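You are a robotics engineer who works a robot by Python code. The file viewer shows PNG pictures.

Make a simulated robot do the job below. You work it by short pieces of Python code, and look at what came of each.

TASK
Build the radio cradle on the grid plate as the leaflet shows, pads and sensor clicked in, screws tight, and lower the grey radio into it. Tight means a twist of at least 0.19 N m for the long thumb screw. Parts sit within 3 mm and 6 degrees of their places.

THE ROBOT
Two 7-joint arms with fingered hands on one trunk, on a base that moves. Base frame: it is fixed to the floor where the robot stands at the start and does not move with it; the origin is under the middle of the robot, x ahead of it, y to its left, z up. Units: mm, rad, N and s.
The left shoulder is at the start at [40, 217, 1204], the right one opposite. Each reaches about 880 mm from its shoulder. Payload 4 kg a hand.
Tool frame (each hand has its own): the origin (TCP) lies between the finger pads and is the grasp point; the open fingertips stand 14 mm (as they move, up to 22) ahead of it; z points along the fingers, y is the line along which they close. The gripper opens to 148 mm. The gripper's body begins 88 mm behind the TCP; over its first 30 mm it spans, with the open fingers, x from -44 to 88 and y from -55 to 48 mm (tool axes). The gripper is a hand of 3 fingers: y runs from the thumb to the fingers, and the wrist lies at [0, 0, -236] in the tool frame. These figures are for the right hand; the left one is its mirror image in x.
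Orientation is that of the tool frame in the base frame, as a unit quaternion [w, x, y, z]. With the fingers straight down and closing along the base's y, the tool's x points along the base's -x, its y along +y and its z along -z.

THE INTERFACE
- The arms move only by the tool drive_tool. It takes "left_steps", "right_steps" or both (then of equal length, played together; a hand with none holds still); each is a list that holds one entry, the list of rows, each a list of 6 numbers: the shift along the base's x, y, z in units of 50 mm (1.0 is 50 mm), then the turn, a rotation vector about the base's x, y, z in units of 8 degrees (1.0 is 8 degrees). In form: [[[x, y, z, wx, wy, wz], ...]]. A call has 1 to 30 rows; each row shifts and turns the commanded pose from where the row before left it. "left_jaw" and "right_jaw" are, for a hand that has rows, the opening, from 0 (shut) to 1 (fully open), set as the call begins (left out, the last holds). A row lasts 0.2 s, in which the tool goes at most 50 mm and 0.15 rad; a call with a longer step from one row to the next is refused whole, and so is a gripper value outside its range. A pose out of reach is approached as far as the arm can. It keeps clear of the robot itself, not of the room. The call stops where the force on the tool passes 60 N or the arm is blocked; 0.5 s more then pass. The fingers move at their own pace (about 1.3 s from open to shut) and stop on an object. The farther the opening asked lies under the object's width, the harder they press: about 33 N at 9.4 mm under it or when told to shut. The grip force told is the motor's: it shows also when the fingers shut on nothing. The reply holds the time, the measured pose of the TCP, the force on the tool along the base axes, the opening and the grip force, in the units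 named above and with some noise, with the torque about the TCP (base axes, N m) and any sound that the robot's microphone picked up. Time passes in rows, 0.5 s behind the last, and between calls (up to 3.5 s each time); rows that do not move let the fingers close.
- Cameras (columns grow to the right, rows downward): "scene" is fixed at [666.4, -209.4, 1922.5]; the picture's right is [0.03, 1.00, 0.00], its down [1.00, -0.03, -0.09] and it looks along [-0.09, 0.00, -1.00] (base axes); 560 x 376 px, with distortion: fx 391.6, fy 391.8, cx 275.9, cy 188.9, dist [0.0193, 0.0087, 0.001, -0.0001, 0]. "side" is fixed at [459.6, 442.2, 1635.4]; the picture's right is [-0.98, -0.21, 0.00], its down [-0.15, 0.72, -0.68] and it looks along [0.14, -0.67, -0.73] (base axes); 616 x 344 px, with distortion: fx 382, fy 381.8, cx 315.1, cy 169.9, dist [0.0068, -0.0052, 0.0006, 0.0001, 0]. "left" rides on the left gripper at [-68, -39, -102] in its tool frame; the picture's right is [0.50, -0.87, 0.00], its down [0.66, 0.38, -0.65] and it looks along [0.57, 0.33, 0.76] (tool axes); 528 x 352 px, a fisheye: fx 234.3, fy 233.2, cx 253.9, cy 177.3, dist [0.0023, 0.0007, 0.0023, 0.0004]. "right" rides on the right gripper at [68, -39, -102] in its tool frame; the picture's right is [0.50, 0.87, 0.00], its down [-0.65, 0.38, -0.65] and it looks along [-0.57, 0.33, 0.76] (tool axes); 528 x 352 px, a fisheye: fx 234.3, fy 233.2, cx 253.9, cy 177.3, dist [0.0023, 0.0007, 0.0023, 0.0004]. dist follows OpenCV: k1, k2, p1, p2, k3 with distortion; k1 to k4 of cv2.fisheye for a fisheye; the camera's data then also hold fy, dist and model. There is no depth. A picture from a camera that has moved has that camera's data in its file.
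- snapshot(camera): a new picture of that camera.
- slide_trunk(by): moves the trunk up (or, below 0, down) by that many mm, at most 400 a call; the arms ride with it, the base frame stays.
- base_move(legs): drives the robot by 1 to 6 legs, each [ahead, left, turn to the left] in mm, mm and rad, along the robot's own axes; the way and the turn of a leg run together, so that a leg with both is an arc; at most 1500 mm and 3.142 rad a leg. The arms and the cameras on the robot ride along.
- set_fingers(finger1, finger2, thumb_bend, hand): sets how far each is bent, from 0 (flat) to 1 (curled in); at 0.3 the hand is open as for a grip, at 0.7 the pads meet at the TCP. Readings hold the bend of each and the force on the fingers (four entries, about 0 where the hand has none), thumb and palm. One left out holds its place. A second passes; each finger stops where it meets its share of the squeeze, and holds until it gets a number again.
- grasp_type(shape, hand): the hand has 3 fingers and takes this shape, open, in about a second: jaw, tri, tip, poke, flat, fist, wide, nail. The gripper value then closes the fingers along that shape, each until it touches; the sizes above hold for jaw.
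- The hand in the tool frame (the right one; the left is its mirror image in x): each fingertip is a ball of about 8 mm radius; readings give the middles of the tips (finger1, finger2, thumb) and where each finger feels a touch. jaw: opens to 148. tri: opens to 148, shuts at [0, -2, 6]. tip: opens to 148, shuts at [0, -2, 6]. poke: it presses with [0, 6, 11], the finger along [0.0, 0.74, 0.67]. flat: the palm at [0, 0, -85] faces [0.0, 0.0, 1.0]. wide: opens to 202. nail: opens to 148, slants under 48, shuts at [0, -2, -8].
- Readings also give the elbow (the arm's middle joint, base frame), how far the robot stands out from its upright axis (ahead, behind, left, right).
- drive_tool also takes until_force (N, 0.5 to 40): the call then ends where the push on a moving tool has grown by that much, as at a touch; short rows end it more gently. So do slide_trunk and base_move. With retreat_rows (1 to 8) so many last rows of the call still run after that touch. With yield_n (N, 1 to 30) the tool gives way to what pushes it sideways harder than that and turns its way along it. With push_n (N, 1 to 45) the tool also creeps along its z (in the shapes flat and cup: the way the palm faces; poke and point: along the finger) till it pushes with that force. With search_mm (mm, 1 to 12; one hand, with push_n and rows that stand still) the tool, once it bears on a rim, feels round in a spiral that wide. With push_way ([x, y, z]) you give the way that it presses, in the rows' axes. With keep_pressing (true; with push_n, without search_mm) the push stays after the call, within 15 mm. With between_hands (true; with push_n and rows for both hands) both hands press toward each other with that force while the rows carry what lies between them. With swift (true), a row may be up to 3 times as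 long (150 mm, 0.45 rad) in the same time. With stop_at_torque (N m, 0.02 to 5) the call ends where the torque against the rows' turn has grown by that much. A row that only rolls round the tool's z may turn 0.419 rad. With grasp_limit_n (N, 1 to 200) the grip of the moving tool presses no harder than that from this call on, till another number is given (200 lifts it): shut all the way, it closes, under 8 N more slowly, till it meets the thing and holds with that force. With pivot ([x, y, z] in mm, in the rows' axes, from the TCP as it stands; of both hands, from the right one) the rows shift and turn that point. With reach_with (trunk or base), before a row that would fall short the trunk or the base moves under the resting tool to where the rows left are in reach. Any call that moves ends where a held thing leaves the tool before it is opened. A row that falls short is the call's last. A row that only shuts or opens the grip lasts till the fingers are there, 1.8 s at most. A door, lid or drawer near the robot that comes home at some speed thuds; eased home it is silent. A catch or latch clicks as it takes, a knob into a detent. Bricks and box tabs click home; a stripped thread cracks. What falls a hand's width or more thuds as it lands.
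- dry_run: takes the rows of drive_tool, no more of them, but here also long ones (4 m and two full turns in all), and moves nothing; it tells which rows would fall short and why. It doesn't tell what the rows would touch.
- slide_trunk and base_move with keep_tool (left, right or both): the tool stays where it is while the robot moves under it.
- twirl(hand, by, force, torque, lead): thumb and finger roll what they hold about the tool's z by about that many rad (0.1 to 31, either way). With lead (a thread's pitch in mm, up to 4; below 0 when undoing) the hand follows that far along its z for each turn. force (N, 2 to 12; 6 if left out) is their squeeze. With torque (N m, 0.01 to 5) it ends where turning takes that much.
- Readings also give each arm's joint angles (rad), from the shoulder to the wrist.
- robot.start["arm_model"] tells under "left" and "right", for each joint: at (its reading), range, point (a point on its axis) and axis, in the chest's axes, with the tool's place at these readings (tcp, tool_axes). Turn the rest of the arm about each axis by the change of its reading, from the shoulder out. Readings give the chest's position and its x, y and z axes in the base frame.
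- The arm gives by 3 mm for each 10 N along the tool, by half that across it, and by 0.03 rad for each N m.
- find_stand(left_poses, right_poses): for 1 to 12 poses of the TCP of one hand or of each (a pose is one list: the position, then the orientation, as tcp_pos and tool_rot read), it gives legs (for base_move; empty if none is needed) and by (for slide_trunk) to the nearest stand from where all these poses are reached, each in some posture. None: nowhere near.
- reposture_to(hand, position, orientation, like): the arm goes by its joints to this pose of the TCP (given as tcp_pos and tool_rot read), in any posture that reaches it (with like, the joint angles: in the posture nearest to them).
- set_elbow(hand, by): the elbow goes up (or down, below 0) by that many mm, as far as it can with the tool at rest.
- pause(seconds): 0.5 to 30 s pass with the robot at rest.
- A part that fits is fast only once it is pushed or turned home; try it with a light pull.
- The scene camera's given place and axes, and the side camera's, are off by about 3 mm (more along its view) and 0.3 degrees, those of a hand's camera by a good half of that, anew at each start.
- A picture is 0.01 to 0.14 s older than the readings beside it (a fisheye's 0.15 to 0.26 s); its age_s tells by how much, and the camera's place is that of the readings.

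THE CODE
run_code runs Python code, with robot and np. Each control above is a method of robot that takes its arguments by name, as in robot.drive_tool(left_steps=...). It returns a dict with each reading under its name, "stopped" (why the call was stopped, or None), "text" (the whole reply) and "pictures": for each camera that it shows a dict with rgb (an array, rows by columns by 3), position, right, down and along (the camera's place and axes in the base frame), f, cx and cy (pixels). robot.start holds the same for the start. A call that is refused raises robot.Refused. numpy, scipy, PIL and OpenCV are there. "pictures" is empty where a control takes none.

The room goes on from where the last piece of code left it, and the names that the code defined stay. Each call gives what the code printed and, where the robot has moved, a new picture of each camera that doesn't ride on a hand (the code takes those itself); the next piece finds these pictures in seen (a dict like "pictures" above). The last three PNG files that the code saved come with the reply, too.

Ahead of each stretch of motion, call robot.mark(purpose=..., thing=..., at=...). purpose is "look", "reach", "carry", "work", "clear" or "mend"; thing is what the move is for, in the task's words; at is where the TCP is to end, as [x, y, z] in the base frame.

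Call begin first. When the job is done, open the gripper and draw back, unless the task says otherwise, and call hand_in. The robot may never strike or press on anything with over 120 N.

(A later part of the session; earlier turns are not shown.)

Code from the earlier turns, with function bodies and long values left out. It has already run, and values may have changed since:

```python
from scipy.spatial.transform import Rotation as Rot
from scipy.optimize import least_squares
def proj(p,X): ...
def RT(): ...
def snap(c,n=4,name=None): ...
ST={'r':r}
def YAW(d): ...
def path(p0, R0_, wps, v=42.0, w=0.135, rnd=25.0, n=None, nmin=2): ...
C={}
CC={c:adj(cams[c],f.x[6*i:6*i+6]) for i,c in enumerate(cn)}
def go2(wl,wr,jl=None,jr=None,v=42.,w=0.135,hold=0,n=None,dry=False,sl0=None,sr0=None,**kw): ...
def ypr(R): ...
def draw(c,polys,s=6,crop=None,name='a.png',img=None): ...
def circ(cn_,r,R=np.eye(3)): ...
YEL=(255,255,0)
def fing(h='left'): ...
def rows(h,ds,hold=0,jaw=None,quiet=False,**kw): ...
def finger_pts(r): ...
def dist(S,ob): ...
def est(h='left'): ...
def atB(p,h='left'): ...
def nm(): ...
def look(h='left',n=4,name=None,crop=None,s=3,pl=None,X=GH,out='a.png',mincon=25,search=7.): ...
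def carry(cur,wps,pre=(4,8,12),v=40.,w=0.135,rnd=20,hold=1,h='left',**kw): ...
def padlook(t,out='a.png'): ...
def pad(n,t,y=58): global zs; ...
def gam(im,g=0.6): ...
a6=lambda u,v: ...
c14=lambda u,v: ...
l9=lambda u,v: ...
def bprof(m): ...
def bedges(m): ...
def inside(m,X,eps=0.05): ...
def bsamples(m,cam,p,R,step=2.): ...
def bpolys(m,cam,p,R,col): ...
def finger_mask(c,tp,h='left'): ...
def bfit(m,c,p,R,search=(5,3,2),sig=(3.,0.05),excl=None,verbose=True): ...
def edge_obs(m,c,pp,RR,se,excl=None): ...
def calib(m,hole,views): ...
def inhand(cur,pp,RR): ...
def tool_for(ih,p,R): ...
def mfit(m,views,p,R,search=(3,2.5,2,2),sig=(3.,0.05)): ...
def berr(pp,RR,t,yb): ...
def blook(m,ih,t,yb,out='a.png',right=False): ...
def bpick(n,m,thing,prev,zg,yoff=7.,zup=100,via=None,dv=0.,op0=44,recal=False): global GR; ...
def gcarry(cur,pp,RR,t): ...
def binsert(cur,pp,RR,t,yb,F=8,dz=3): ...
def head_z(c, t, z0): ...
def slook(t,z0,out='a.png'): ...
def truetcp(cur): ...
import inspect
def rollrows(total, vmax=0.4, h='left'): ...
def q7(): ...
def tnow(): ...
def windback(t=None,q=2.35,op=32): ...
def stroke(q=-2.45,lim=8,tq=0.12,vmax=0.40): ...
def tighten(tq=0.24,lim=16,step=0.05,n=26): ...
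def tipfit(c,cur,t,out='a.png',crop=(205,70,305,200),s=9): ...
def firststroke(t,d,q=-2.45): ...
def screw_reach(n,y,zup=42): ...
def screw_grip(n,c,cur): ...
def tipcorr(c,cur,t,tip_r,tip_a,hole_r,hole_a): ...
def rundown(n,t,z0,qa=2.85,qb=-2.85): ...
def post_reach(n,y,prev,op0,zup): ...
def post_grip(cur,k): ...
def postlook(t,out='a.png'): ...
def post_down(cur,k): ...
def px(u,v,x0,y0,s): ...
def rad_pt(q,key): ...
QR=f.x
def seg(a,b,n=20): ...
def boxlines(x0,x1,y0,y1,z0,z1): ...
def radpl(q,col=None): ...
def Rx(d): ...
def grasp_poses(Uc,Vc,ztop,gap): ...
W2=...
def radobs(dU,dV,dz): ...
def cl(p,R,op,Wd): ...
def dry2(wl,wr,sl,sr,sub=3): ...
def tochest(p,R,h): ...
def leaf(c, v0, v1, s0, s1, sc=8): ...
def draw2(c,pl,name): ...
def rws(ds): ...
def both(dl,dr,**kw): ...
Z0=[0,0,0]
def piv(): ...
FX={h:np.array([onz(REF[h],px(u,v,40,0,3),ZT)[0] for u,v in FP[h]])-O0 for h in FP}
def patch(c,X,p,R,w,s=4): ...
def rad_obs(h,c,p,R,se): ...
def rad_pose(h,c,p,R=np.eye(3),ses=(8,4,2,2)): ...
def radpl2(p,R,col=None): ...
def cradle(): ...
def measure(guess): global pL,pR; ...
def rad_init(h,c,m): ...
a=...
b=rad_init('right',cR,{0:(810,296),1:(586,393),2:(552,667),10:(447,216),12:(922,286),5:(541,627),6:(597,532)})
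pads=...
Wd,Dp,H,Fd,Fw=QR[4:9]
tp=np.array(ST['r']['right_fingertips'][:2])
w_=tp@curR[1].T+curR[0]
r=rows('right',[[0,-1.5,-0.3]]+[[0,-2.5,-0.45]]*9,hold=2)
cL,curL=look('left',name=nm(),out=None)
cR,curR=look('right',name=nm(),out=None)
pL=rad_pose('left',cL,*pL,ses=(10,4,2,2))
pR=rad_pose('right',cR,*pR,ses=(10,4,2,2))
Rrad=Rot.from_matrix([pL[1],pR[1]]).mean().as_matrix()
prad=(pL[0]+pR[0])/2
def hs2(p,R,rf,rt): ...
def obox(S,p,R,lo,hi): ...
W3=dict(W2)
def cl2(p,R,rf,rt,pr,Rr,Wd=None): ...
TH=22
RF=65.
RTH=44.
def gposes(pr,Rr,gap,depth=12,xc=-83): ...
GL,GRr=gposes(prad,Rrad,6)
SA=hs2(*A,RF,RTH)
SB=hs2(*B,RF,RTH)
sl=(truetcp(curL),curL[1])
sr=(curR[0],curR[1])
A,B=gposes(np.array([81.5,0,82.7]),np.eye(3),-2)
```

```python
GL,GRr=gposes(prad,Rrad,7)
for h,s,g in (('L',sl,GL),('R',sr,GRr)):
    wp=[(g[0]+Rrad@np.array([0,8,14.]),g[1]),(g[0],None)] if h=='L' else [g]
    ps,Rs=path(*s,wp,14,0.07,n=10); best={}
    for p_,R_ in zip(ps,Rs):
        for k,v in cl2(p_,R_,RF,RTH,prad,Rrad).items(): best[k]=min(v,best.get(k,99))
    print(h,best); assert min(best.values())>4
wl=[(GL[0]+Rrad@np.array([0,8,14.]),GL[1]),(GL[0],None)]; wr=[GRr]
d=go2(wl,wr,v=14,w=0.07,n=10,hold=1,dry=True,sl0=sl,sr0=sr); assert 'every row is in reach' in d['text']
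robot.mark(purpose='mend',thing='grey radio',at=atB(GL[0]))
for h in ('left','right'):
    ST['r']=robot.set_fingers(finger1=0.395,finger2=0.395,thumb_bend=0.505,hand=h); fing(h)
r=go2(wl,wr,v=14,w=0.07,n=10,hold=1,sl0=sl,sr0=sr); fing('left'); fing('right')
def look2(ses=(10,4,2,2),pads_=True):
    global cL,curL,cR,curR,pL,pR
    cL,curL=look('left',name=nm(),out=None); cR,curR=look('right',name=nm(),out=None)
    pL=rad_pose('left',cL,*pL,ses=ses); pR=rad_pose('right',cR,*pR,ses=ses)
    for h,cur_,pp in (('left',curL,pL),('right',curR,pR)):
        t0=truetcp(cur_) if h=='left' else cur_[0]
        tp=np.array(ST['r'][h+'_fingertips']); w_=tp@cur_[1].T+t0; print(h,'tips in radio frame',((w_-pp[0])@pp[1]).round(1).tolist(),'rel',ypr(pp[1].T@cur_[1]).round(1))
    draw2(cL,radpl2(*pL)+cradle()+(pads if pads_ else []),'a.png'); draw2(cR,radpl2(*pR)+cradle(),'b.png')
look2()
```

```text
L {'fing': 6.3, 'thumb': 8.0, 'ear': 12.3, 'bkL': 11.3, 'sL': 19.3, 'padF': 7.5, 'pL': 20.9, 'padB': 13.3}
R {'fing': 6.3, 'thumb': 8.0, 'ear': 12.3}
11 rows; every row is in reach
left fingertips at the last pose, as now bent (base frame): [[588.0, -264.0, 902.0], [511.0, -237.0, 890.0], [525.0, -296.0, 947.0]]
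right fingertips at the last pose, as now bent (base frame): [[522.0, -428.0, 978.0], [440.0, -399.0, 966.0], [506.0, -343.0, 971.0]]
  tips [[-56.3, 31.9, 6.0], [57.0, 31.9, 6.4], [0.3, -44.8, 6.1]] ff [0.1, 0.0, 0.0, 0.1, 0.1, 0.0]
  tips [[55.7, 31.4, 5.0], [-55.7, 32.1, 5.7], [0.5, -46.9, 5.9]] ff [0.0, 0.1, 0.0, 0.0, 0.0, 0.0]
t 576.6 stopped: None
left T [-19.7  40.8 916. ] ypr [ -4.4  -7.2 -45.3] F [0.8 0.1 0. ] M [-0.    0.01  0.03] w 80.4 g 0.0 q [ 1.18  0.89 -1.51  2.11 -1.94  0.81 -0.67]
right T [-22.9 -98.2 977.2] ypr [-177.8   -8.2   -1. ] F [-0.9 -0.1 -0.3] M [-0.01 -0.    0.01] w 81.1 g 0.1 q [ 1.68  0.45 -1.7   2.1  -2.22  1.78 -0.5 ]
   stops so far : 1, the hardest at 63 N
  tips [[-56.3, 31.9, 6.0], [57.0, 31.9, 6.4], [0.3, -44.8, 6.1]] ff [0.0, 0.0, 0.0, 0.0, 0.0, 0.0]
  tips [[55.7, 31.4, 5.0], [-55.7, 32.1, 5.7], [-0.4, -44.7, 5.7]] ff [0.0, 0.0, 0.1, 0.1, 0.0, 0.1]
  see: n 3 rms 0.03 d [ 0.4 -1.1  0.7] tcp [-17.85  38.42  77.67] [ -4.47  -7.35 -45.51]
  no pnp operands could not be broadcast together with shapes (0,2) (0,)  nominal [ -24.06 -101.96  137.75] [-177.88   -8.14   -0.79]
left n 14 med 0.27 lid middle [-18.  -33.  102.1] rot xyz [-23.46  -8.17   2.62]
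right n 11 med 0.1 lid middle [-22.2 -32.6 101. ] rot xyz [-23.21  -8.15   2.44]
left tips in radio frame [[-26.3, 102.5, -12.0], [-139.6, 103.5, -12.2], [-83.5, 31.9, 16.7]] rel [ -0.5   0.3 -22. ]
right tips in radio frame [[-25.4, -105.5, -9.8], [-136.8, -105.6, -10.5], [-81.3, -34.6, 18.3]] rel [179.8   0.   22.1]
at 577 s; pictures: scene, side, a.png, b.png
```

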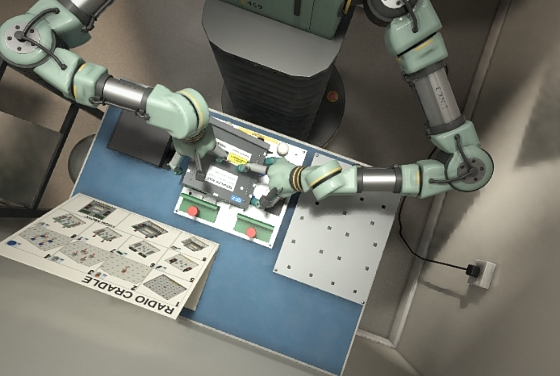

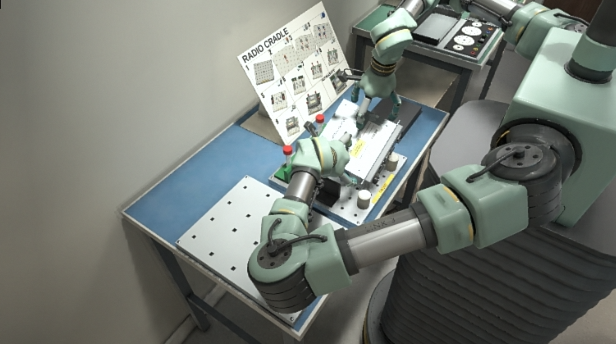

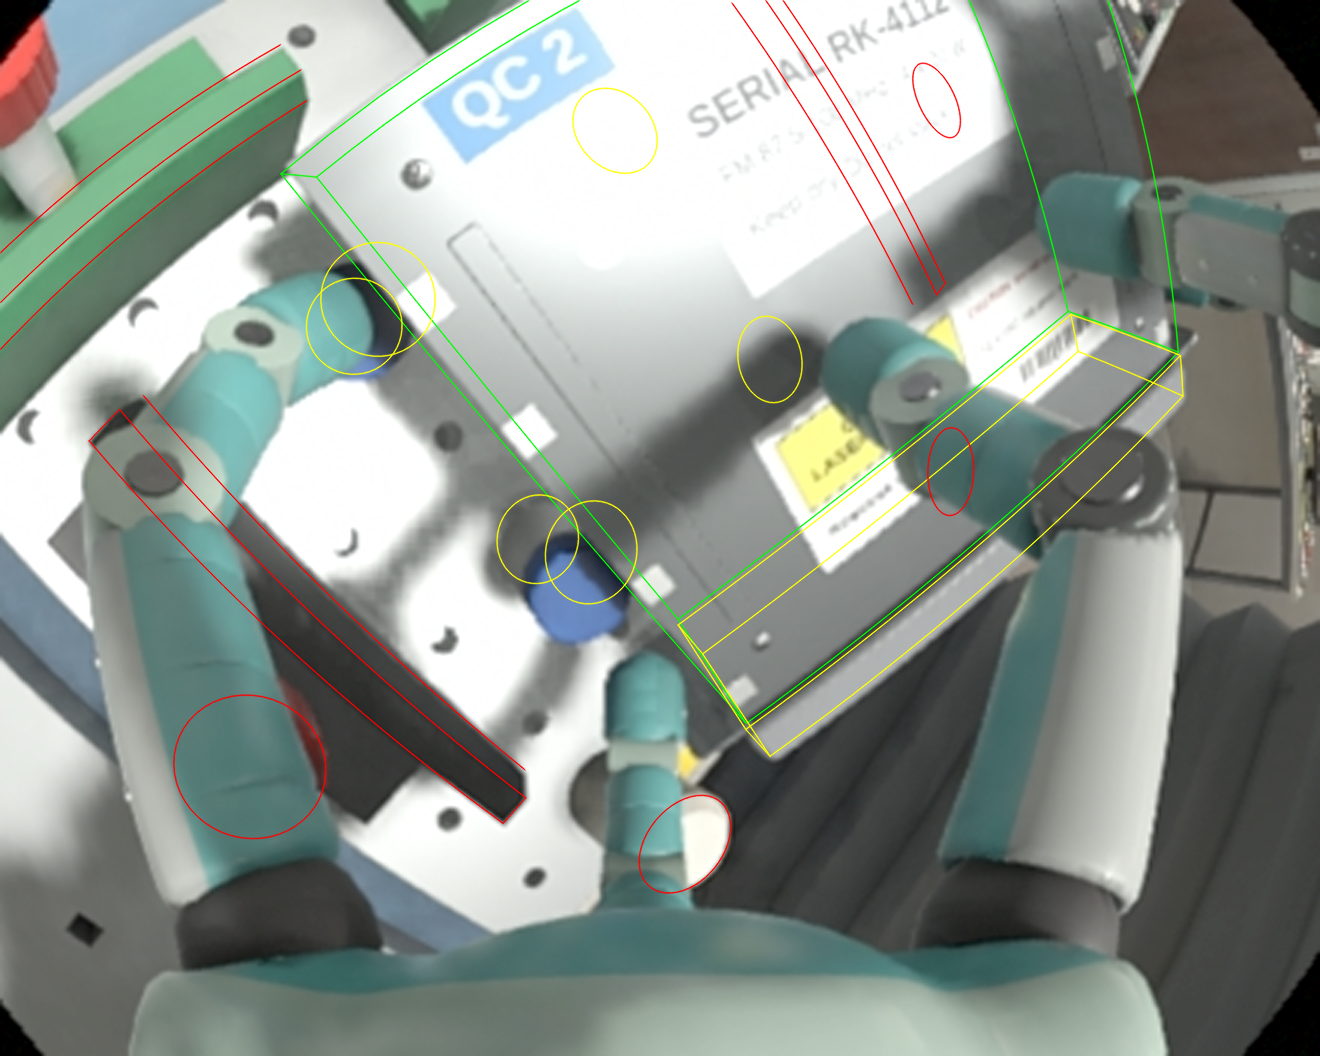

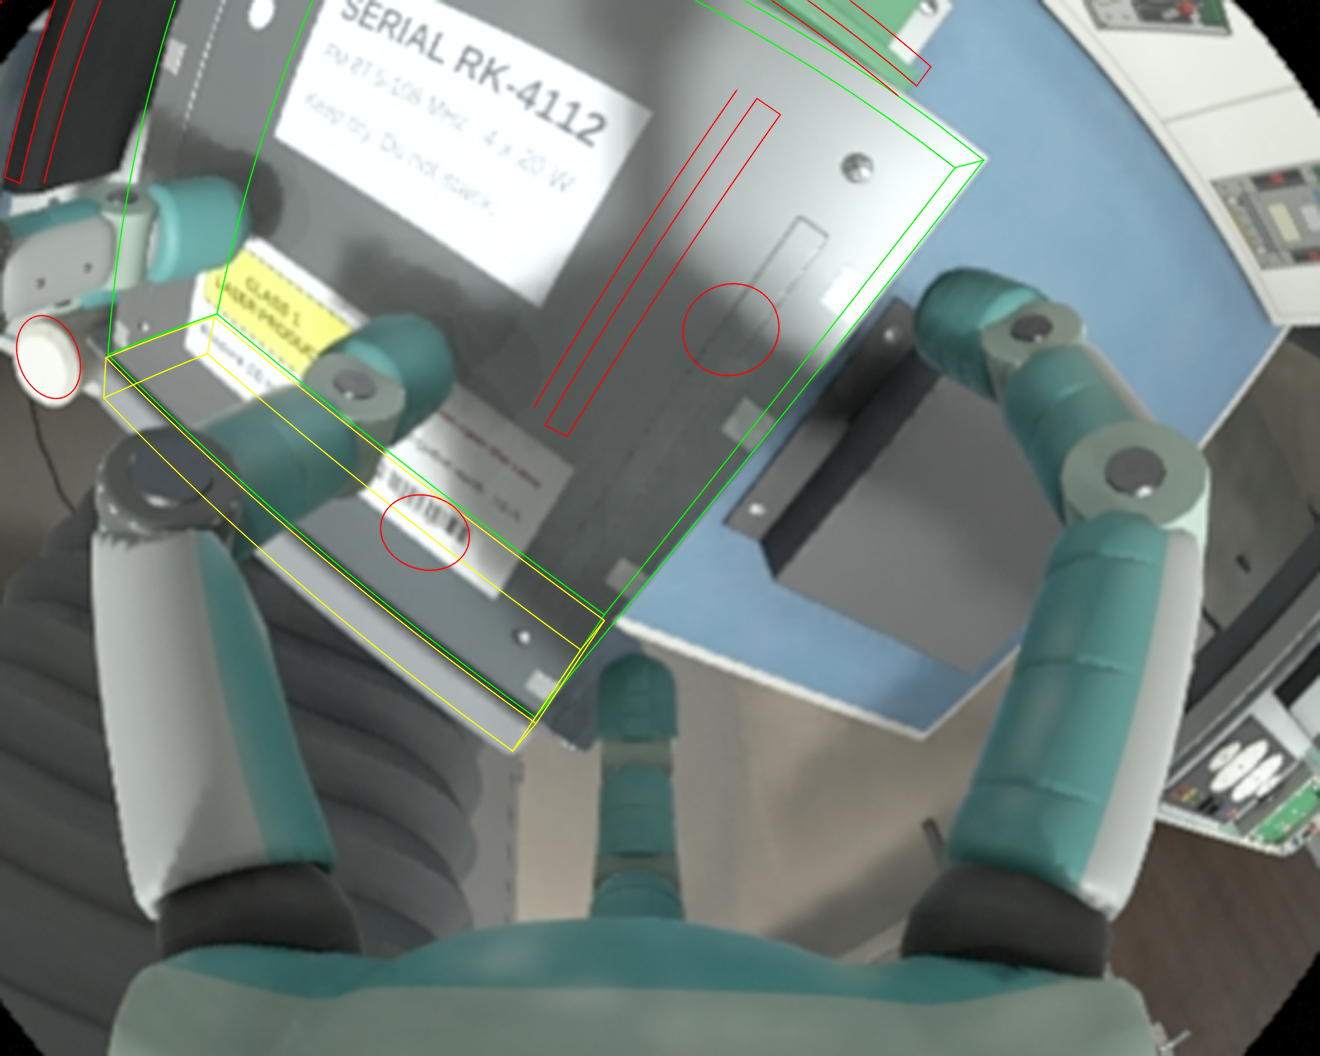

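```python
k=Rrad@np.array([-1.5,1.0,-2.2])
r=both([Z0]*14,[list(k)]+[Z0]*13,between_hands=True,push_n=32)
def contact():
    r=ST['r']
    for h in ('left','right'):
        tt=r.get(h+'_touch') or [None]*3
        print(h,'touch-tip',[None if a is None else (np.array(a)-np.array(b)).round(1).tolist() for a,b in zip(tt,r[h+'_fingertips'])], 'F in radio frame',((np.array(r.get(h+'_mean force',r[h+'_force']))@RT())@pL[1]).round(1))
look2(); contact()
```

```text
t 579.5 stopped: None
left T [-20.3  27.2 923.5] ypr [ -3.5  -7.2 -43.2] F [  0.5  29.9 -10.2] M [ 0.66  0.06 -0.04] w 85.2 g 16.2 q [ 1.21  0.84 -1.51  2.12 -2.02  0.88 -0.56]
right T [-25.1 -80.4 968.5] ypr [-178.6   -7.9   -2.7] F [ -1.  -28.6  15.5] M [-0.68 -0.05  0.01] w 87.9 g 16.4 q [ 1.67  0.37 -1.72  2.06 -2.24  1.8  -0.47]
   left_mean force : [7.96, 18.76, -5.85]
   left_touch : [[-57.2, 32.8, 7.0], [55.6, 34.2, 6.0], None]
   right_mean force : [-7.91, -18.73, 11.76]
   right_touch : [[56.6, 35.7, 6.8], [-55.6, 37.0, 6.5], None]
   stops so far : 1, the hardest at 63 N
  tips [[-57.6, 37.8, 5.9], [55.7, 39.5, 6.3], [0.3, -44.8, 6.1]] ff [15.3, 16.7, 0.0, 0.1, 0.1, 0.0]
  tips [[56.3, 40.7, 4.1], [-55.6, 41.8, 5.0], [-0.4, -44.7, 5.7]] ff [15.7, 17.2, 0.0, 0.0, 0.1, 0.0]
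  see: n 2 rms 0.02 d [ 0.6 -1.1 -0.5] tcp [-17.65  23.97  83.39] [ -3.44  -7.35 -43.33]
  no pnp operands could not be broadcast together with shapes (0,2) (0,)  nominal [-23.59 -83.55 128.38] [-178.69   -7.99   -2.85]
left n 13 med 0.25 lid middle [-18.1 -33.5 101.5] rot xyz [-22.82  -8.24   2.53]
right n 11 med 0.14 lid middle [-20.9 -31.4 101.4] rot xyz [-22.96  -8.06   2.36]
left tips in radio frame [[-25.1, 94.0, -14.0], [-138.4, 95.0, -14.0], [-82.4, 16.3, 15.2]] rel [  0.4   0.4 -20.5]
right tips in radio frame [[-26.6, -96.0, -13.1], [-138.6, -95.7, -13.5], [-82.4, -14.6, 14.8]] rel [179.4   0.2  19.8]
left touch-tip [[0.4, -5.0, 1.1], [-0.1, -5.3, -0.3], None] F in radio frame [ 0.5 21.1  2.4]
right touch-tip [[0.3, -5.0, 2.7], [0.0, -4.8, 1.5], None] F in radio frame [  0.3 -23.3   3. ]
at 580 s; pictures: scene, side, a.png, b.png
```

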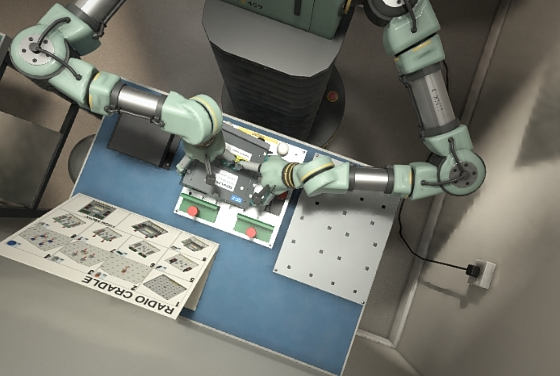

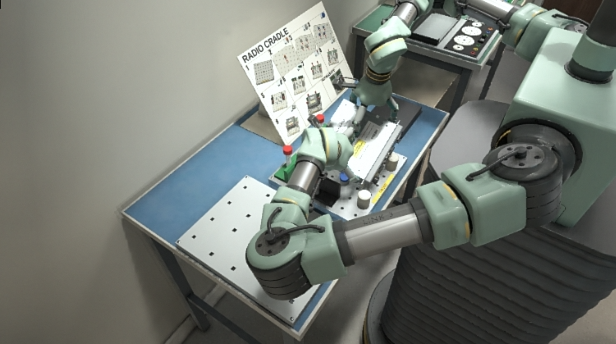

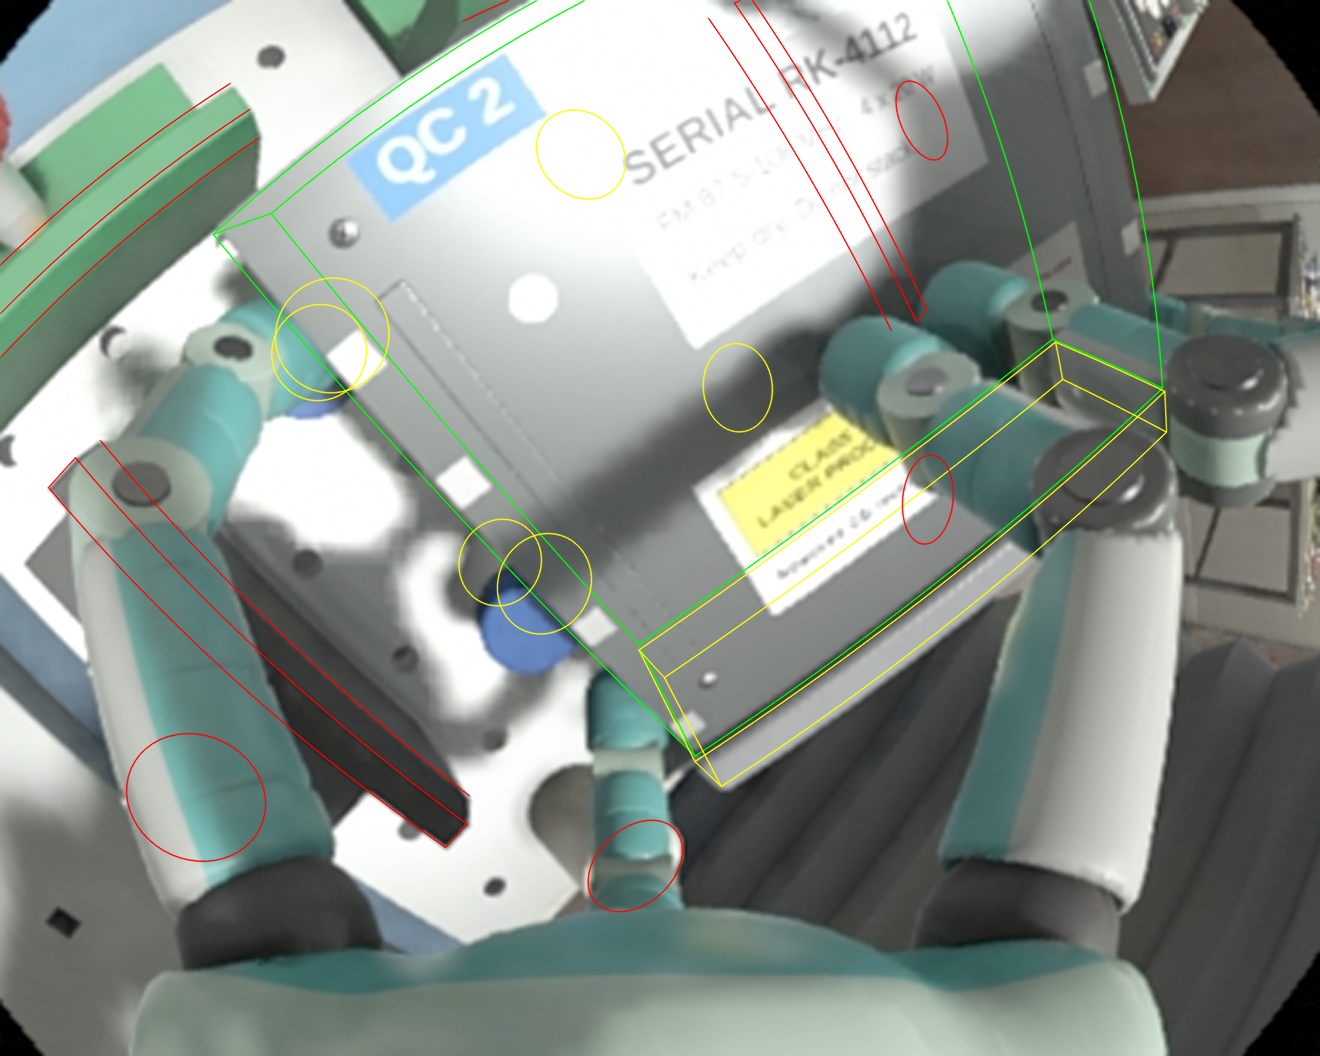

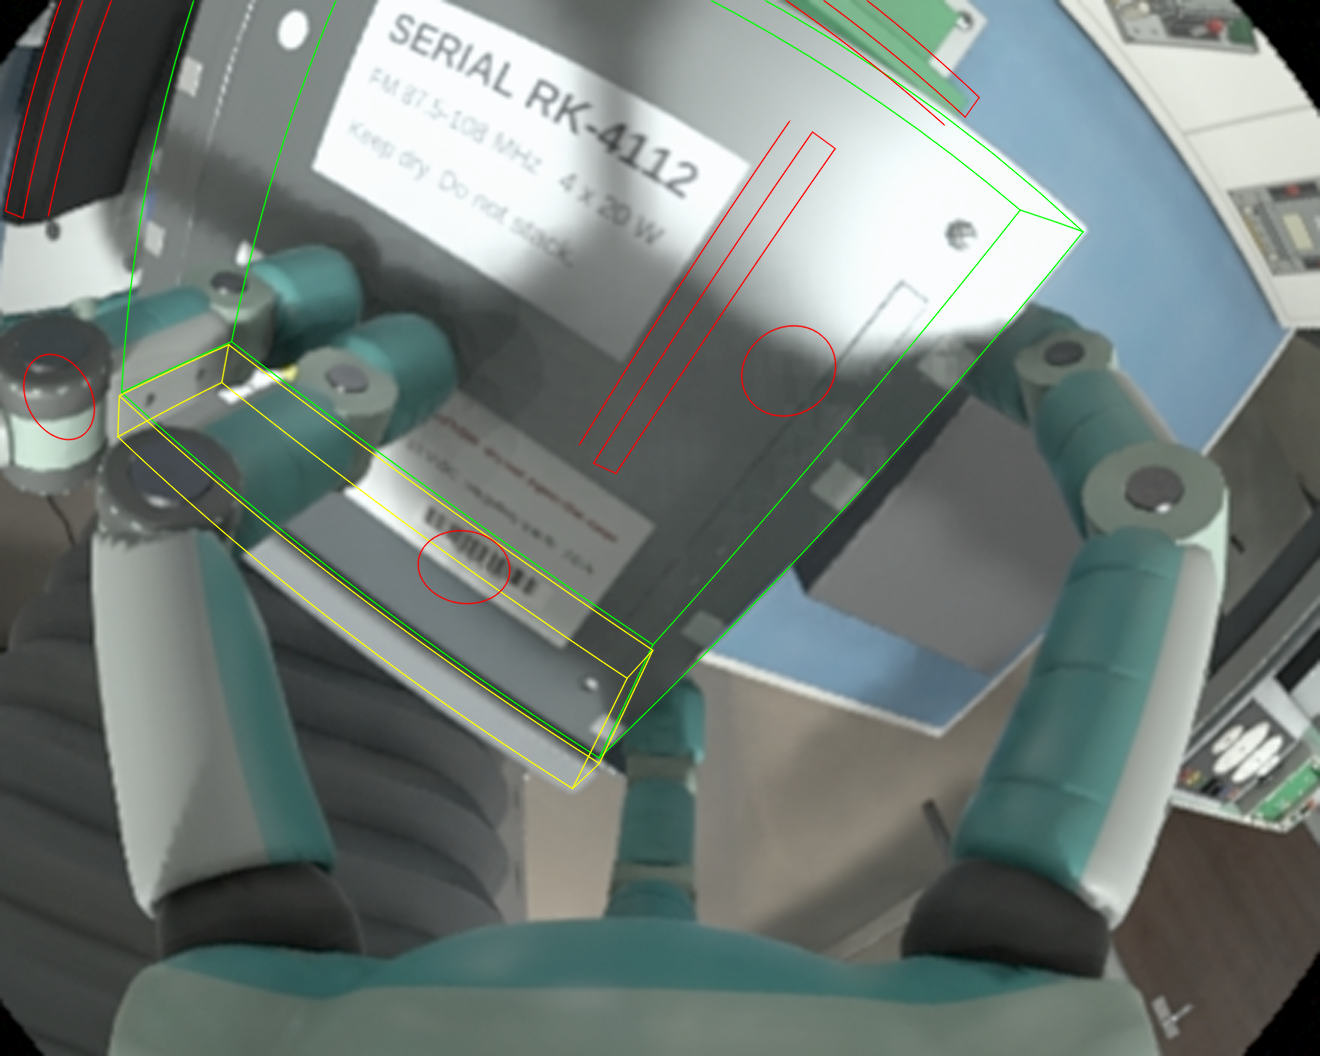

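```python
def radmid():
    m=lambda pp:pp[0]+pp[1]@np.array([-81.5,0,0]); return m(pL)
def piv2(): return [float(x) for x in RT()@(radmid()-curR[0])]
up=[[0,0,1],[0,0,2],[0,0,3],[0,0,3],[0,0,3],[0,0,2],Z0,Z0]
r=both(up,up,between_hands=True,push_n=32,pivot=piv2())
pL=(pL[0]+[0,0,12],pL[1]); pR=(pR[0]+[0,0,12],pR[1])
look2(); contact(); print(r.get('heard'))
```

```text
t 581.3 stopped: None
left T [-20.3  24.9 931.8] ypr [ -3.3  -7.1 -43.3] F [  0.2  29.6 -18.5] M [ 0.47  0.06 -0.05] w 86.0 g 16.6 q [ 1.23  0.84 -1.5   2.14 -2.01  0.9  -0.56]
right T [-23.9 -81.4 977.1] ypr [-178.9   -8.    -2.4] F [ -0.7 -29.4   5.9] M [-0.35 -0.12  0.01] w 87.1 g 14.9 q [ 1.69  0.38 -1.71  2.07 -2.22  1.8  -0.47]
   left_mean force : [11.43, 27.39, -17.69]
   left_touch : [[-56.4, 34.2, 7.2], [55.2, 35.5, 6.5], None]
   right_mean force : [-11.46, -26.98, 5.83]
   right_touch : [[56.3, 35.1, 7.3], [-56.3, 36.4, 5.9], None]
   stops so far : 1, the hardest at 63 N
  tips [[-57.0, 39.5, 4.2], [56.6, 39.8, 4.8], [0.3, -44.8, 6.1]] ff [16.1, 17.6, 0.0, 0.1, 0.0, 0.0]
  tips [[56.3, 39.9, 5.8], [-55.6, 41.8, 5.0], [-0.4, -44.7, 5.7]] ff [14.8, 14.8, 0.1, 0.1, 0.1, 0.0]
  see: n 2 rms 0.02 d [-0.6 -0.7  0.2] tcp [-17.64  23.08  92.89] [ -3.1   -7.09 -43.43]
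  no pnp operands could not be broadcast together with shapes (0,2) (0,)  nominal [-23.5  -84.9  138.21] [-178.77   -7.99   -2.4 ]
left n 13 med 0.29 lid middle [-17.8 -33.7 109.4] rot xyz [-22.87  -7.78   2.57]
right n 11 med 0.12 lid middle [-20.6 -32.2 109.7] rot xyz [-22.84  -7.82   2.35]
left tips in radio frame [[-25.5, 95.0, -11.7], [-139.1, 94.5, -11.5], [-82.3, 15.1, 16.5]] rel [  0.4   0.3 -20.5]
right tips in radio frame [[-26.8, -95.8, -13.1], [-138.8, -96.4, -12.6], [-82.4, -15.7, 16.3]] rel [179.2  -0.1  20.1]
left touch-tip [[0.6, -5.3, 3.0], [-1.4, -4.3, 1.7], None] F in radio frame [-0.5 34.2 -4.9]
right touch-tip [[0.0, -4.8, 1.5], [-0.7, -5.4, 0.9], None] F in radio frame [ -1.2 -29.3  -5.8]
None
at 581 s; pictures: scene, side, a.png, b.png
```

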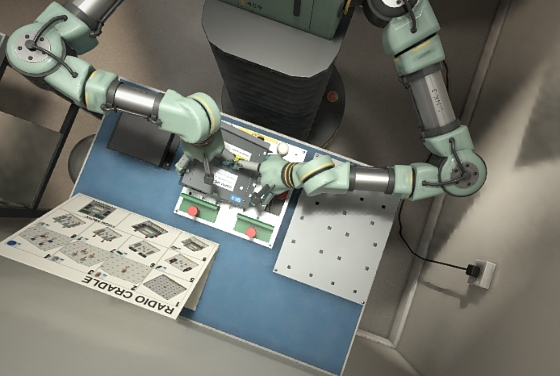

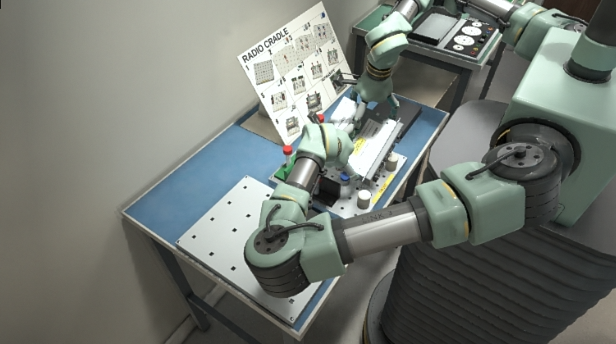

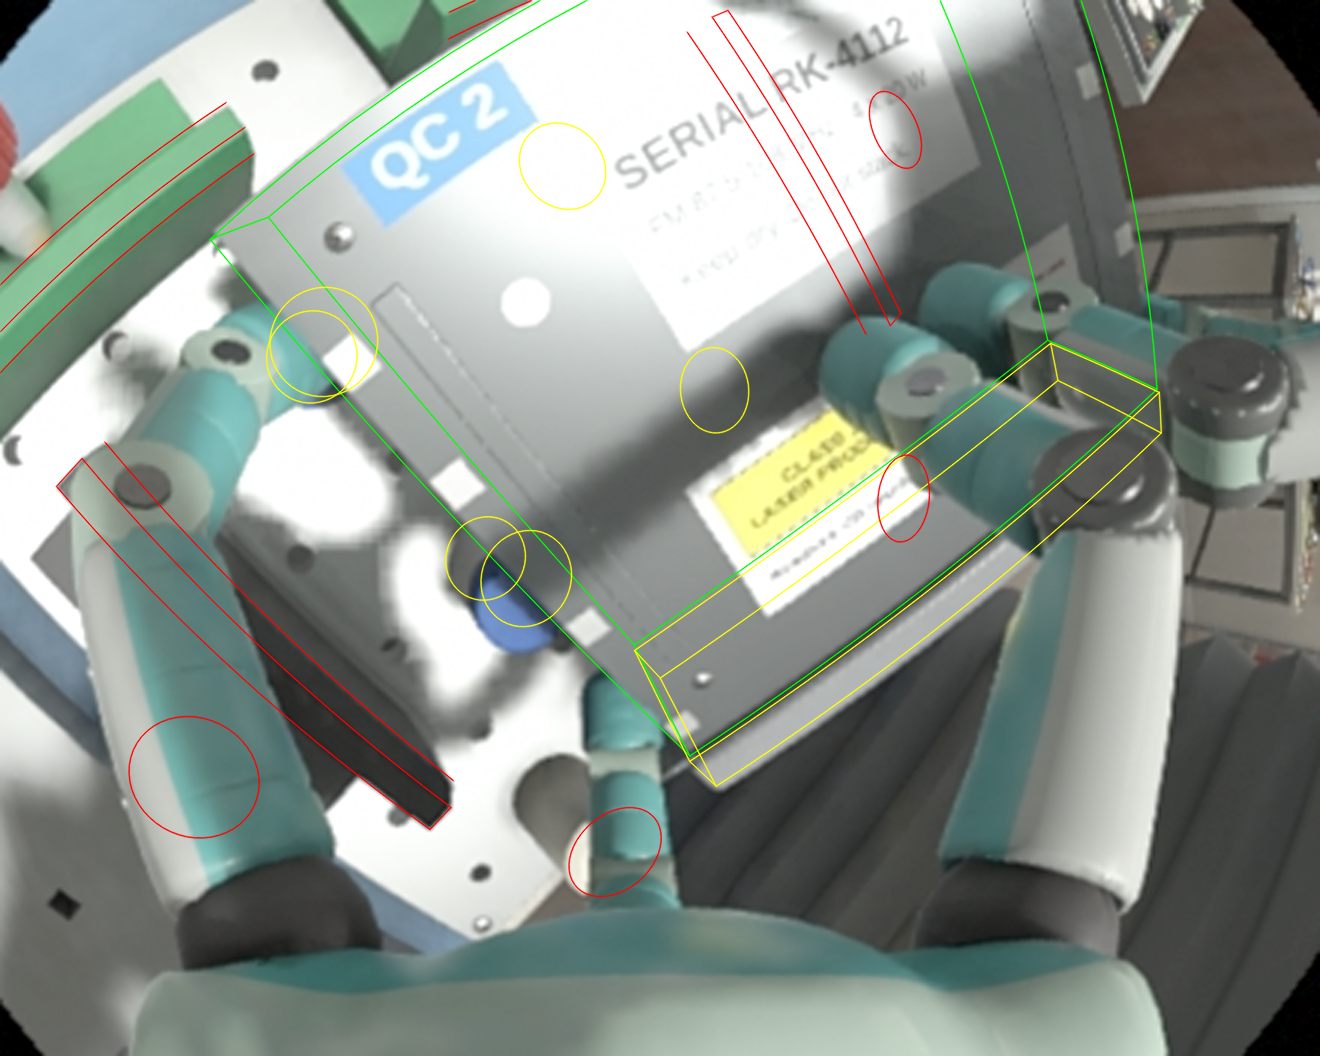

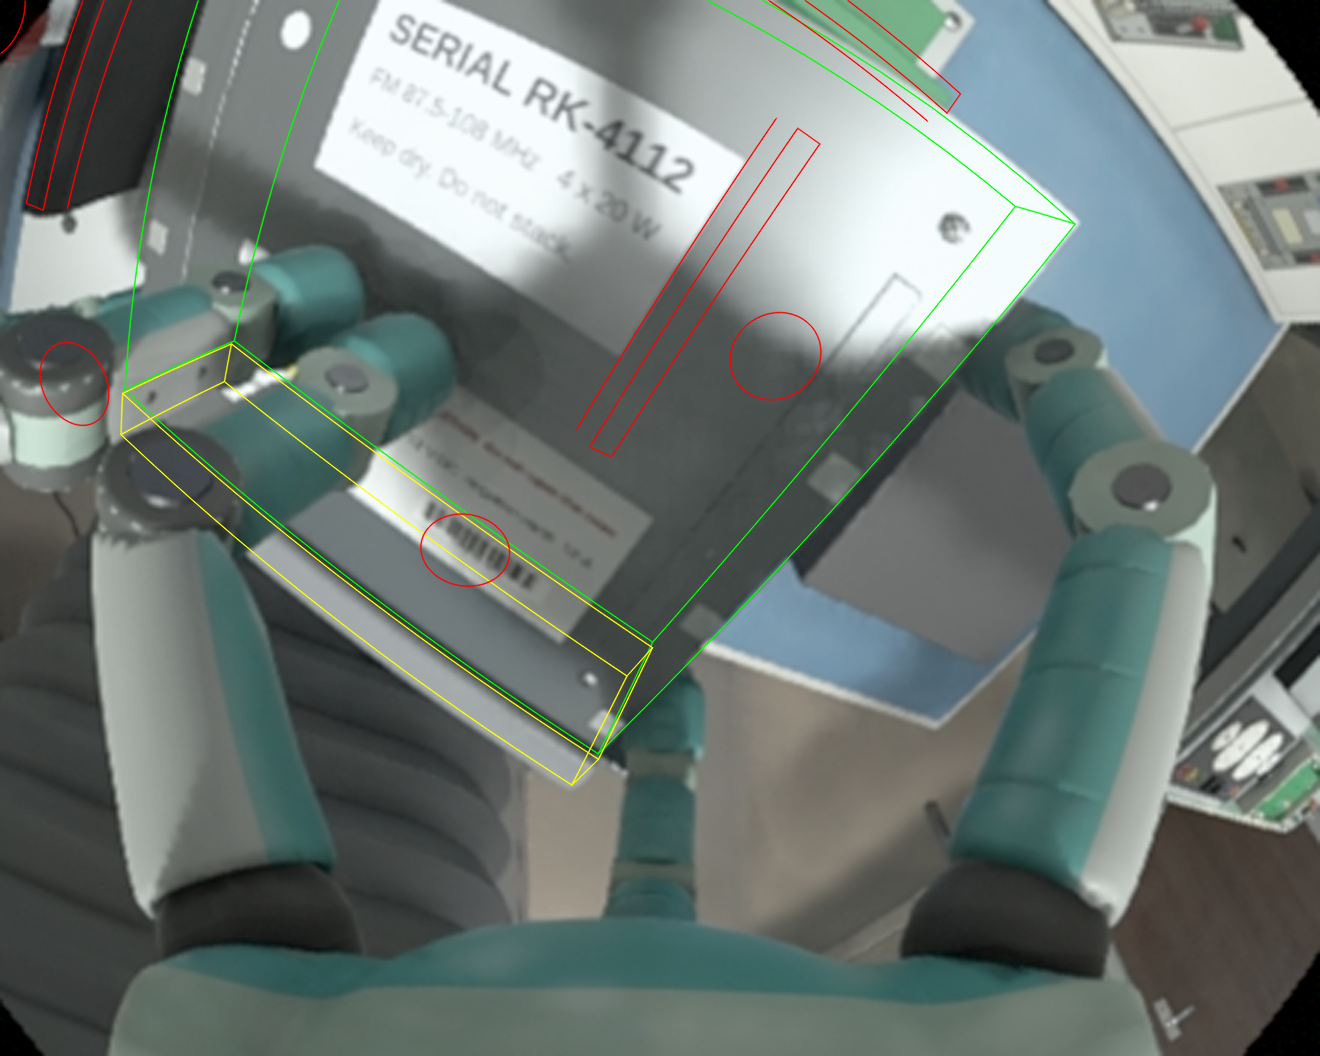

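```python
def ease(n):
    v=np.minimum(1,np.minimum((np.arange(n)+.6)/3.0,(n-np.arange(n)-.4)/3.0)); return v/v.sum()
Rrad=Rot.from_matrix([pL[1],pR[1]]).mean().as_matrix(); m0=radmid()
rv=np.degrees(Rot.from_matrix(Rrad.T).as_rotvec()); n=22; e=ease(n); s=np.r_[0,np.cumsum(e)]
m1=np.array([-20,-68,141.])
P_=m0+np.outer(s,m1-m0); P_[:,2]=m0[2]+(m1[2]-m0[2])*(1-(1-s)**1.5)
# clearance of the radio's box to the screw head, post and pads along the way
for k in range(0,n+1,3):
    R_=Rot.from_rotvec(np.radians(rv)*s[k]).as_matrix()@Rrad; p_=P_[k]+R_@[81.5,0,0]
    f_=lambda X:round(float(obox(np.c_[X,np.zeros(len(X))],p_,R_,np.array([-181,-90,-50]),np.array([0,90,0])).min()),1)
    print(k,'screw',f_(circ([0,-120,77],12.6)),'padF',f_(circ([-42,48,36],13)),'padB',f_(circ([38,47,35],13)),'post',f_(circ([-120,-80,47],13)),'green',f_(circ([120,-80,77],13)))
ds=[[*(P_[k+1]-P_[k]),*(rv*e[k])] for k in range(n)]+[Z0]*2
d=robot.dry_run(left_steps=[rws(ds)],right_steps=[rws(ds)],pivot=piv2()) if 'pivot' in str(inspect.signature(robot.dry_run)) or True else None
print(d['text'])
```

```text
0 screw 10.0 padF 1.4 padB 1.9 post 8.3 green 38.6
3 screw 10.6 padF 4.1 padB 6.4 post 11.3 green 39.3
6 screw 11.9 padF 9.4 padB 16.3 post 17.3 green 40.6
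9 screw 13.2 padF 19.4 padB 26.0 post 23.4 green 42.1
12 screw 14.3 padF 29.9 padB 35.3 post 29.6 green 43.7
15 screw 15.0 padF 40.1 padB 44.0 post 35.4 green 45.2
18 screw 15.0 padF 49.5 padB 51.7 post 40.6 green 46.6
21 screw 14.2 padF 56.1 padB 56.9 post 43.8 green 47.6
every row is in reach
left fingertips at the last pose, as now bent (base frame): [[582.0, -307.0, 968.0], [478.0, -264.0, 966.0], [500.0, -358.0, 999.0]]
right fingertips at the last pose, as now bent (base frame): [[520.0, -456.0, 969.0], [416.0, -415.0, 968.0], [497.0, -361.0, 999.0]]
at 581 s; pictures: scene, side
```

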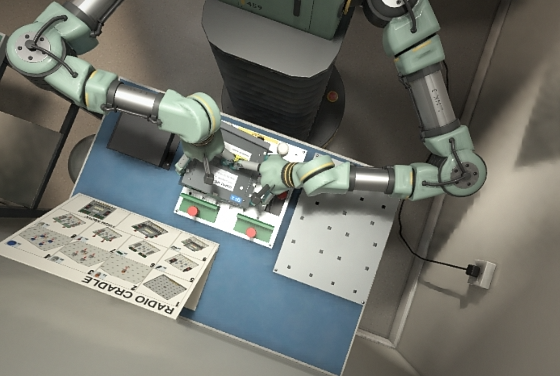

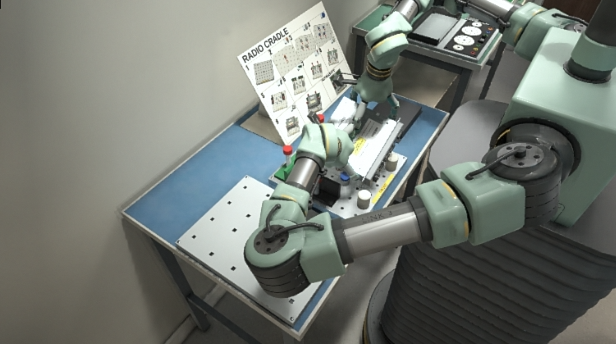

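```python
r=both(ds,ds,between_hands=True,push_n=32,pivot=piv2())
pL=(m1+[81.5,0,0],np.eye(3)); pR=pL
look2(); contact(); print(r.get('heard'))
def sidelook(name='c.png',crop=(300,120,400,210),s=13,pl=None):
    p=snap('side',12); cd=dict(CC['D']); cd['rgb']=p['rgb']; draw(cd,pl or [],s,crop,name,img=gam(cd['rgb'],0.75)); return cd
cd=sidelook()
```

```text
t 586.3 stopped: None
left T [-22.7  -9.6 982.9] ypr [  0.1   0.2 -20.9] F [ 0.6 33.  -6. ] M [ 0.45 -0.06 -0.1 ] w 86.2 g 16.2 q [ 1.58  0.53 -1.6   2.02 -1.95  1.4  -0.47]
right T [ -25.7 -126.2  984.9] ypr [179.2  -0.3  20.2] F [ -0.2 -32.8  -5.8] M [-0.42 -0.07  0.02] w 87.2 g 16.4 q [ 1.49  0.75 -1.48  2.1  -1.98  1.53 -0.68]
   left_mean force : [12.31, 29.51, -6.33]
   left_touch : [[-57.0, 34.6, 6.9], [55.6, 36.0, 6.8], None]
   right_mean force : [-12.49, -29.45, -5.46]
   right_touch : [[55.8, 36.5, 6.6], [-56.5, 37.4, 6.2], None]
   stops so far : 1, the hardest at 63 N
  tips [[-57.0, 39.5, 4.2], [56.6, 39.8, 4.8], [0.3, -44.8, 6.1]] ff [15.5, 17.0, 0.1, 0.0, 0.0, 0.0]
  tips [[56.3, 39.9, 5.8], [-55.6, 41.8, 5.0], [-0.4, -44.7, 5.7]] ff [15.6, 16.8, 0.0, 0.1, 0.0, 0.0]
  see: n 3 rms 0.04 d [-0.3 -1.1  0.1] tcp [-19.96 -13.3  144.09] [  0.33   0.28 -20.95]
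  no pnp operands could not be broadcast together with shapes (0,2) (0,)  nominal [ -26.05 -129.61  145.21] [179.05  -0.34  20.15]
left n 11 med 0.18 lid middle [-20.1 -71.8 137. ] rot xyz [-0.04 -0.26  0.01]
right n 11 med 0.11 lid middle [-24.8 -70.1 138.1] rot xyz [-0.14 -0.21 -0.14]
left tips in radio frame [[-25.9, 94.5, -11.7], [-139.5, 94.2, -11.1], [-82.6, 14.9, 17.2]] rel [  0.4   0.5 -20.9]
right tips in radio frame [[-26.9, -95.8, -12.5], [-138.8, -96.2, -12.0], [-82.2, -15.6, 17.1]] rel [179.1  -0.1  20.3]
left touch-tip [[0.0, -4.9, 2.7], [-1.0, -3.8, 2.0], None] F in radio frame [ 0.6 32.  -6.3]
right touch-tip [[-0.5, -3.4, 0.8], [-0.9, -4.4, 1.2], None] F in radio frame [ -0.8 -32.   -5.5]
None
at 586 s; pictures: scene, side, a.png, b.png, c.png
```

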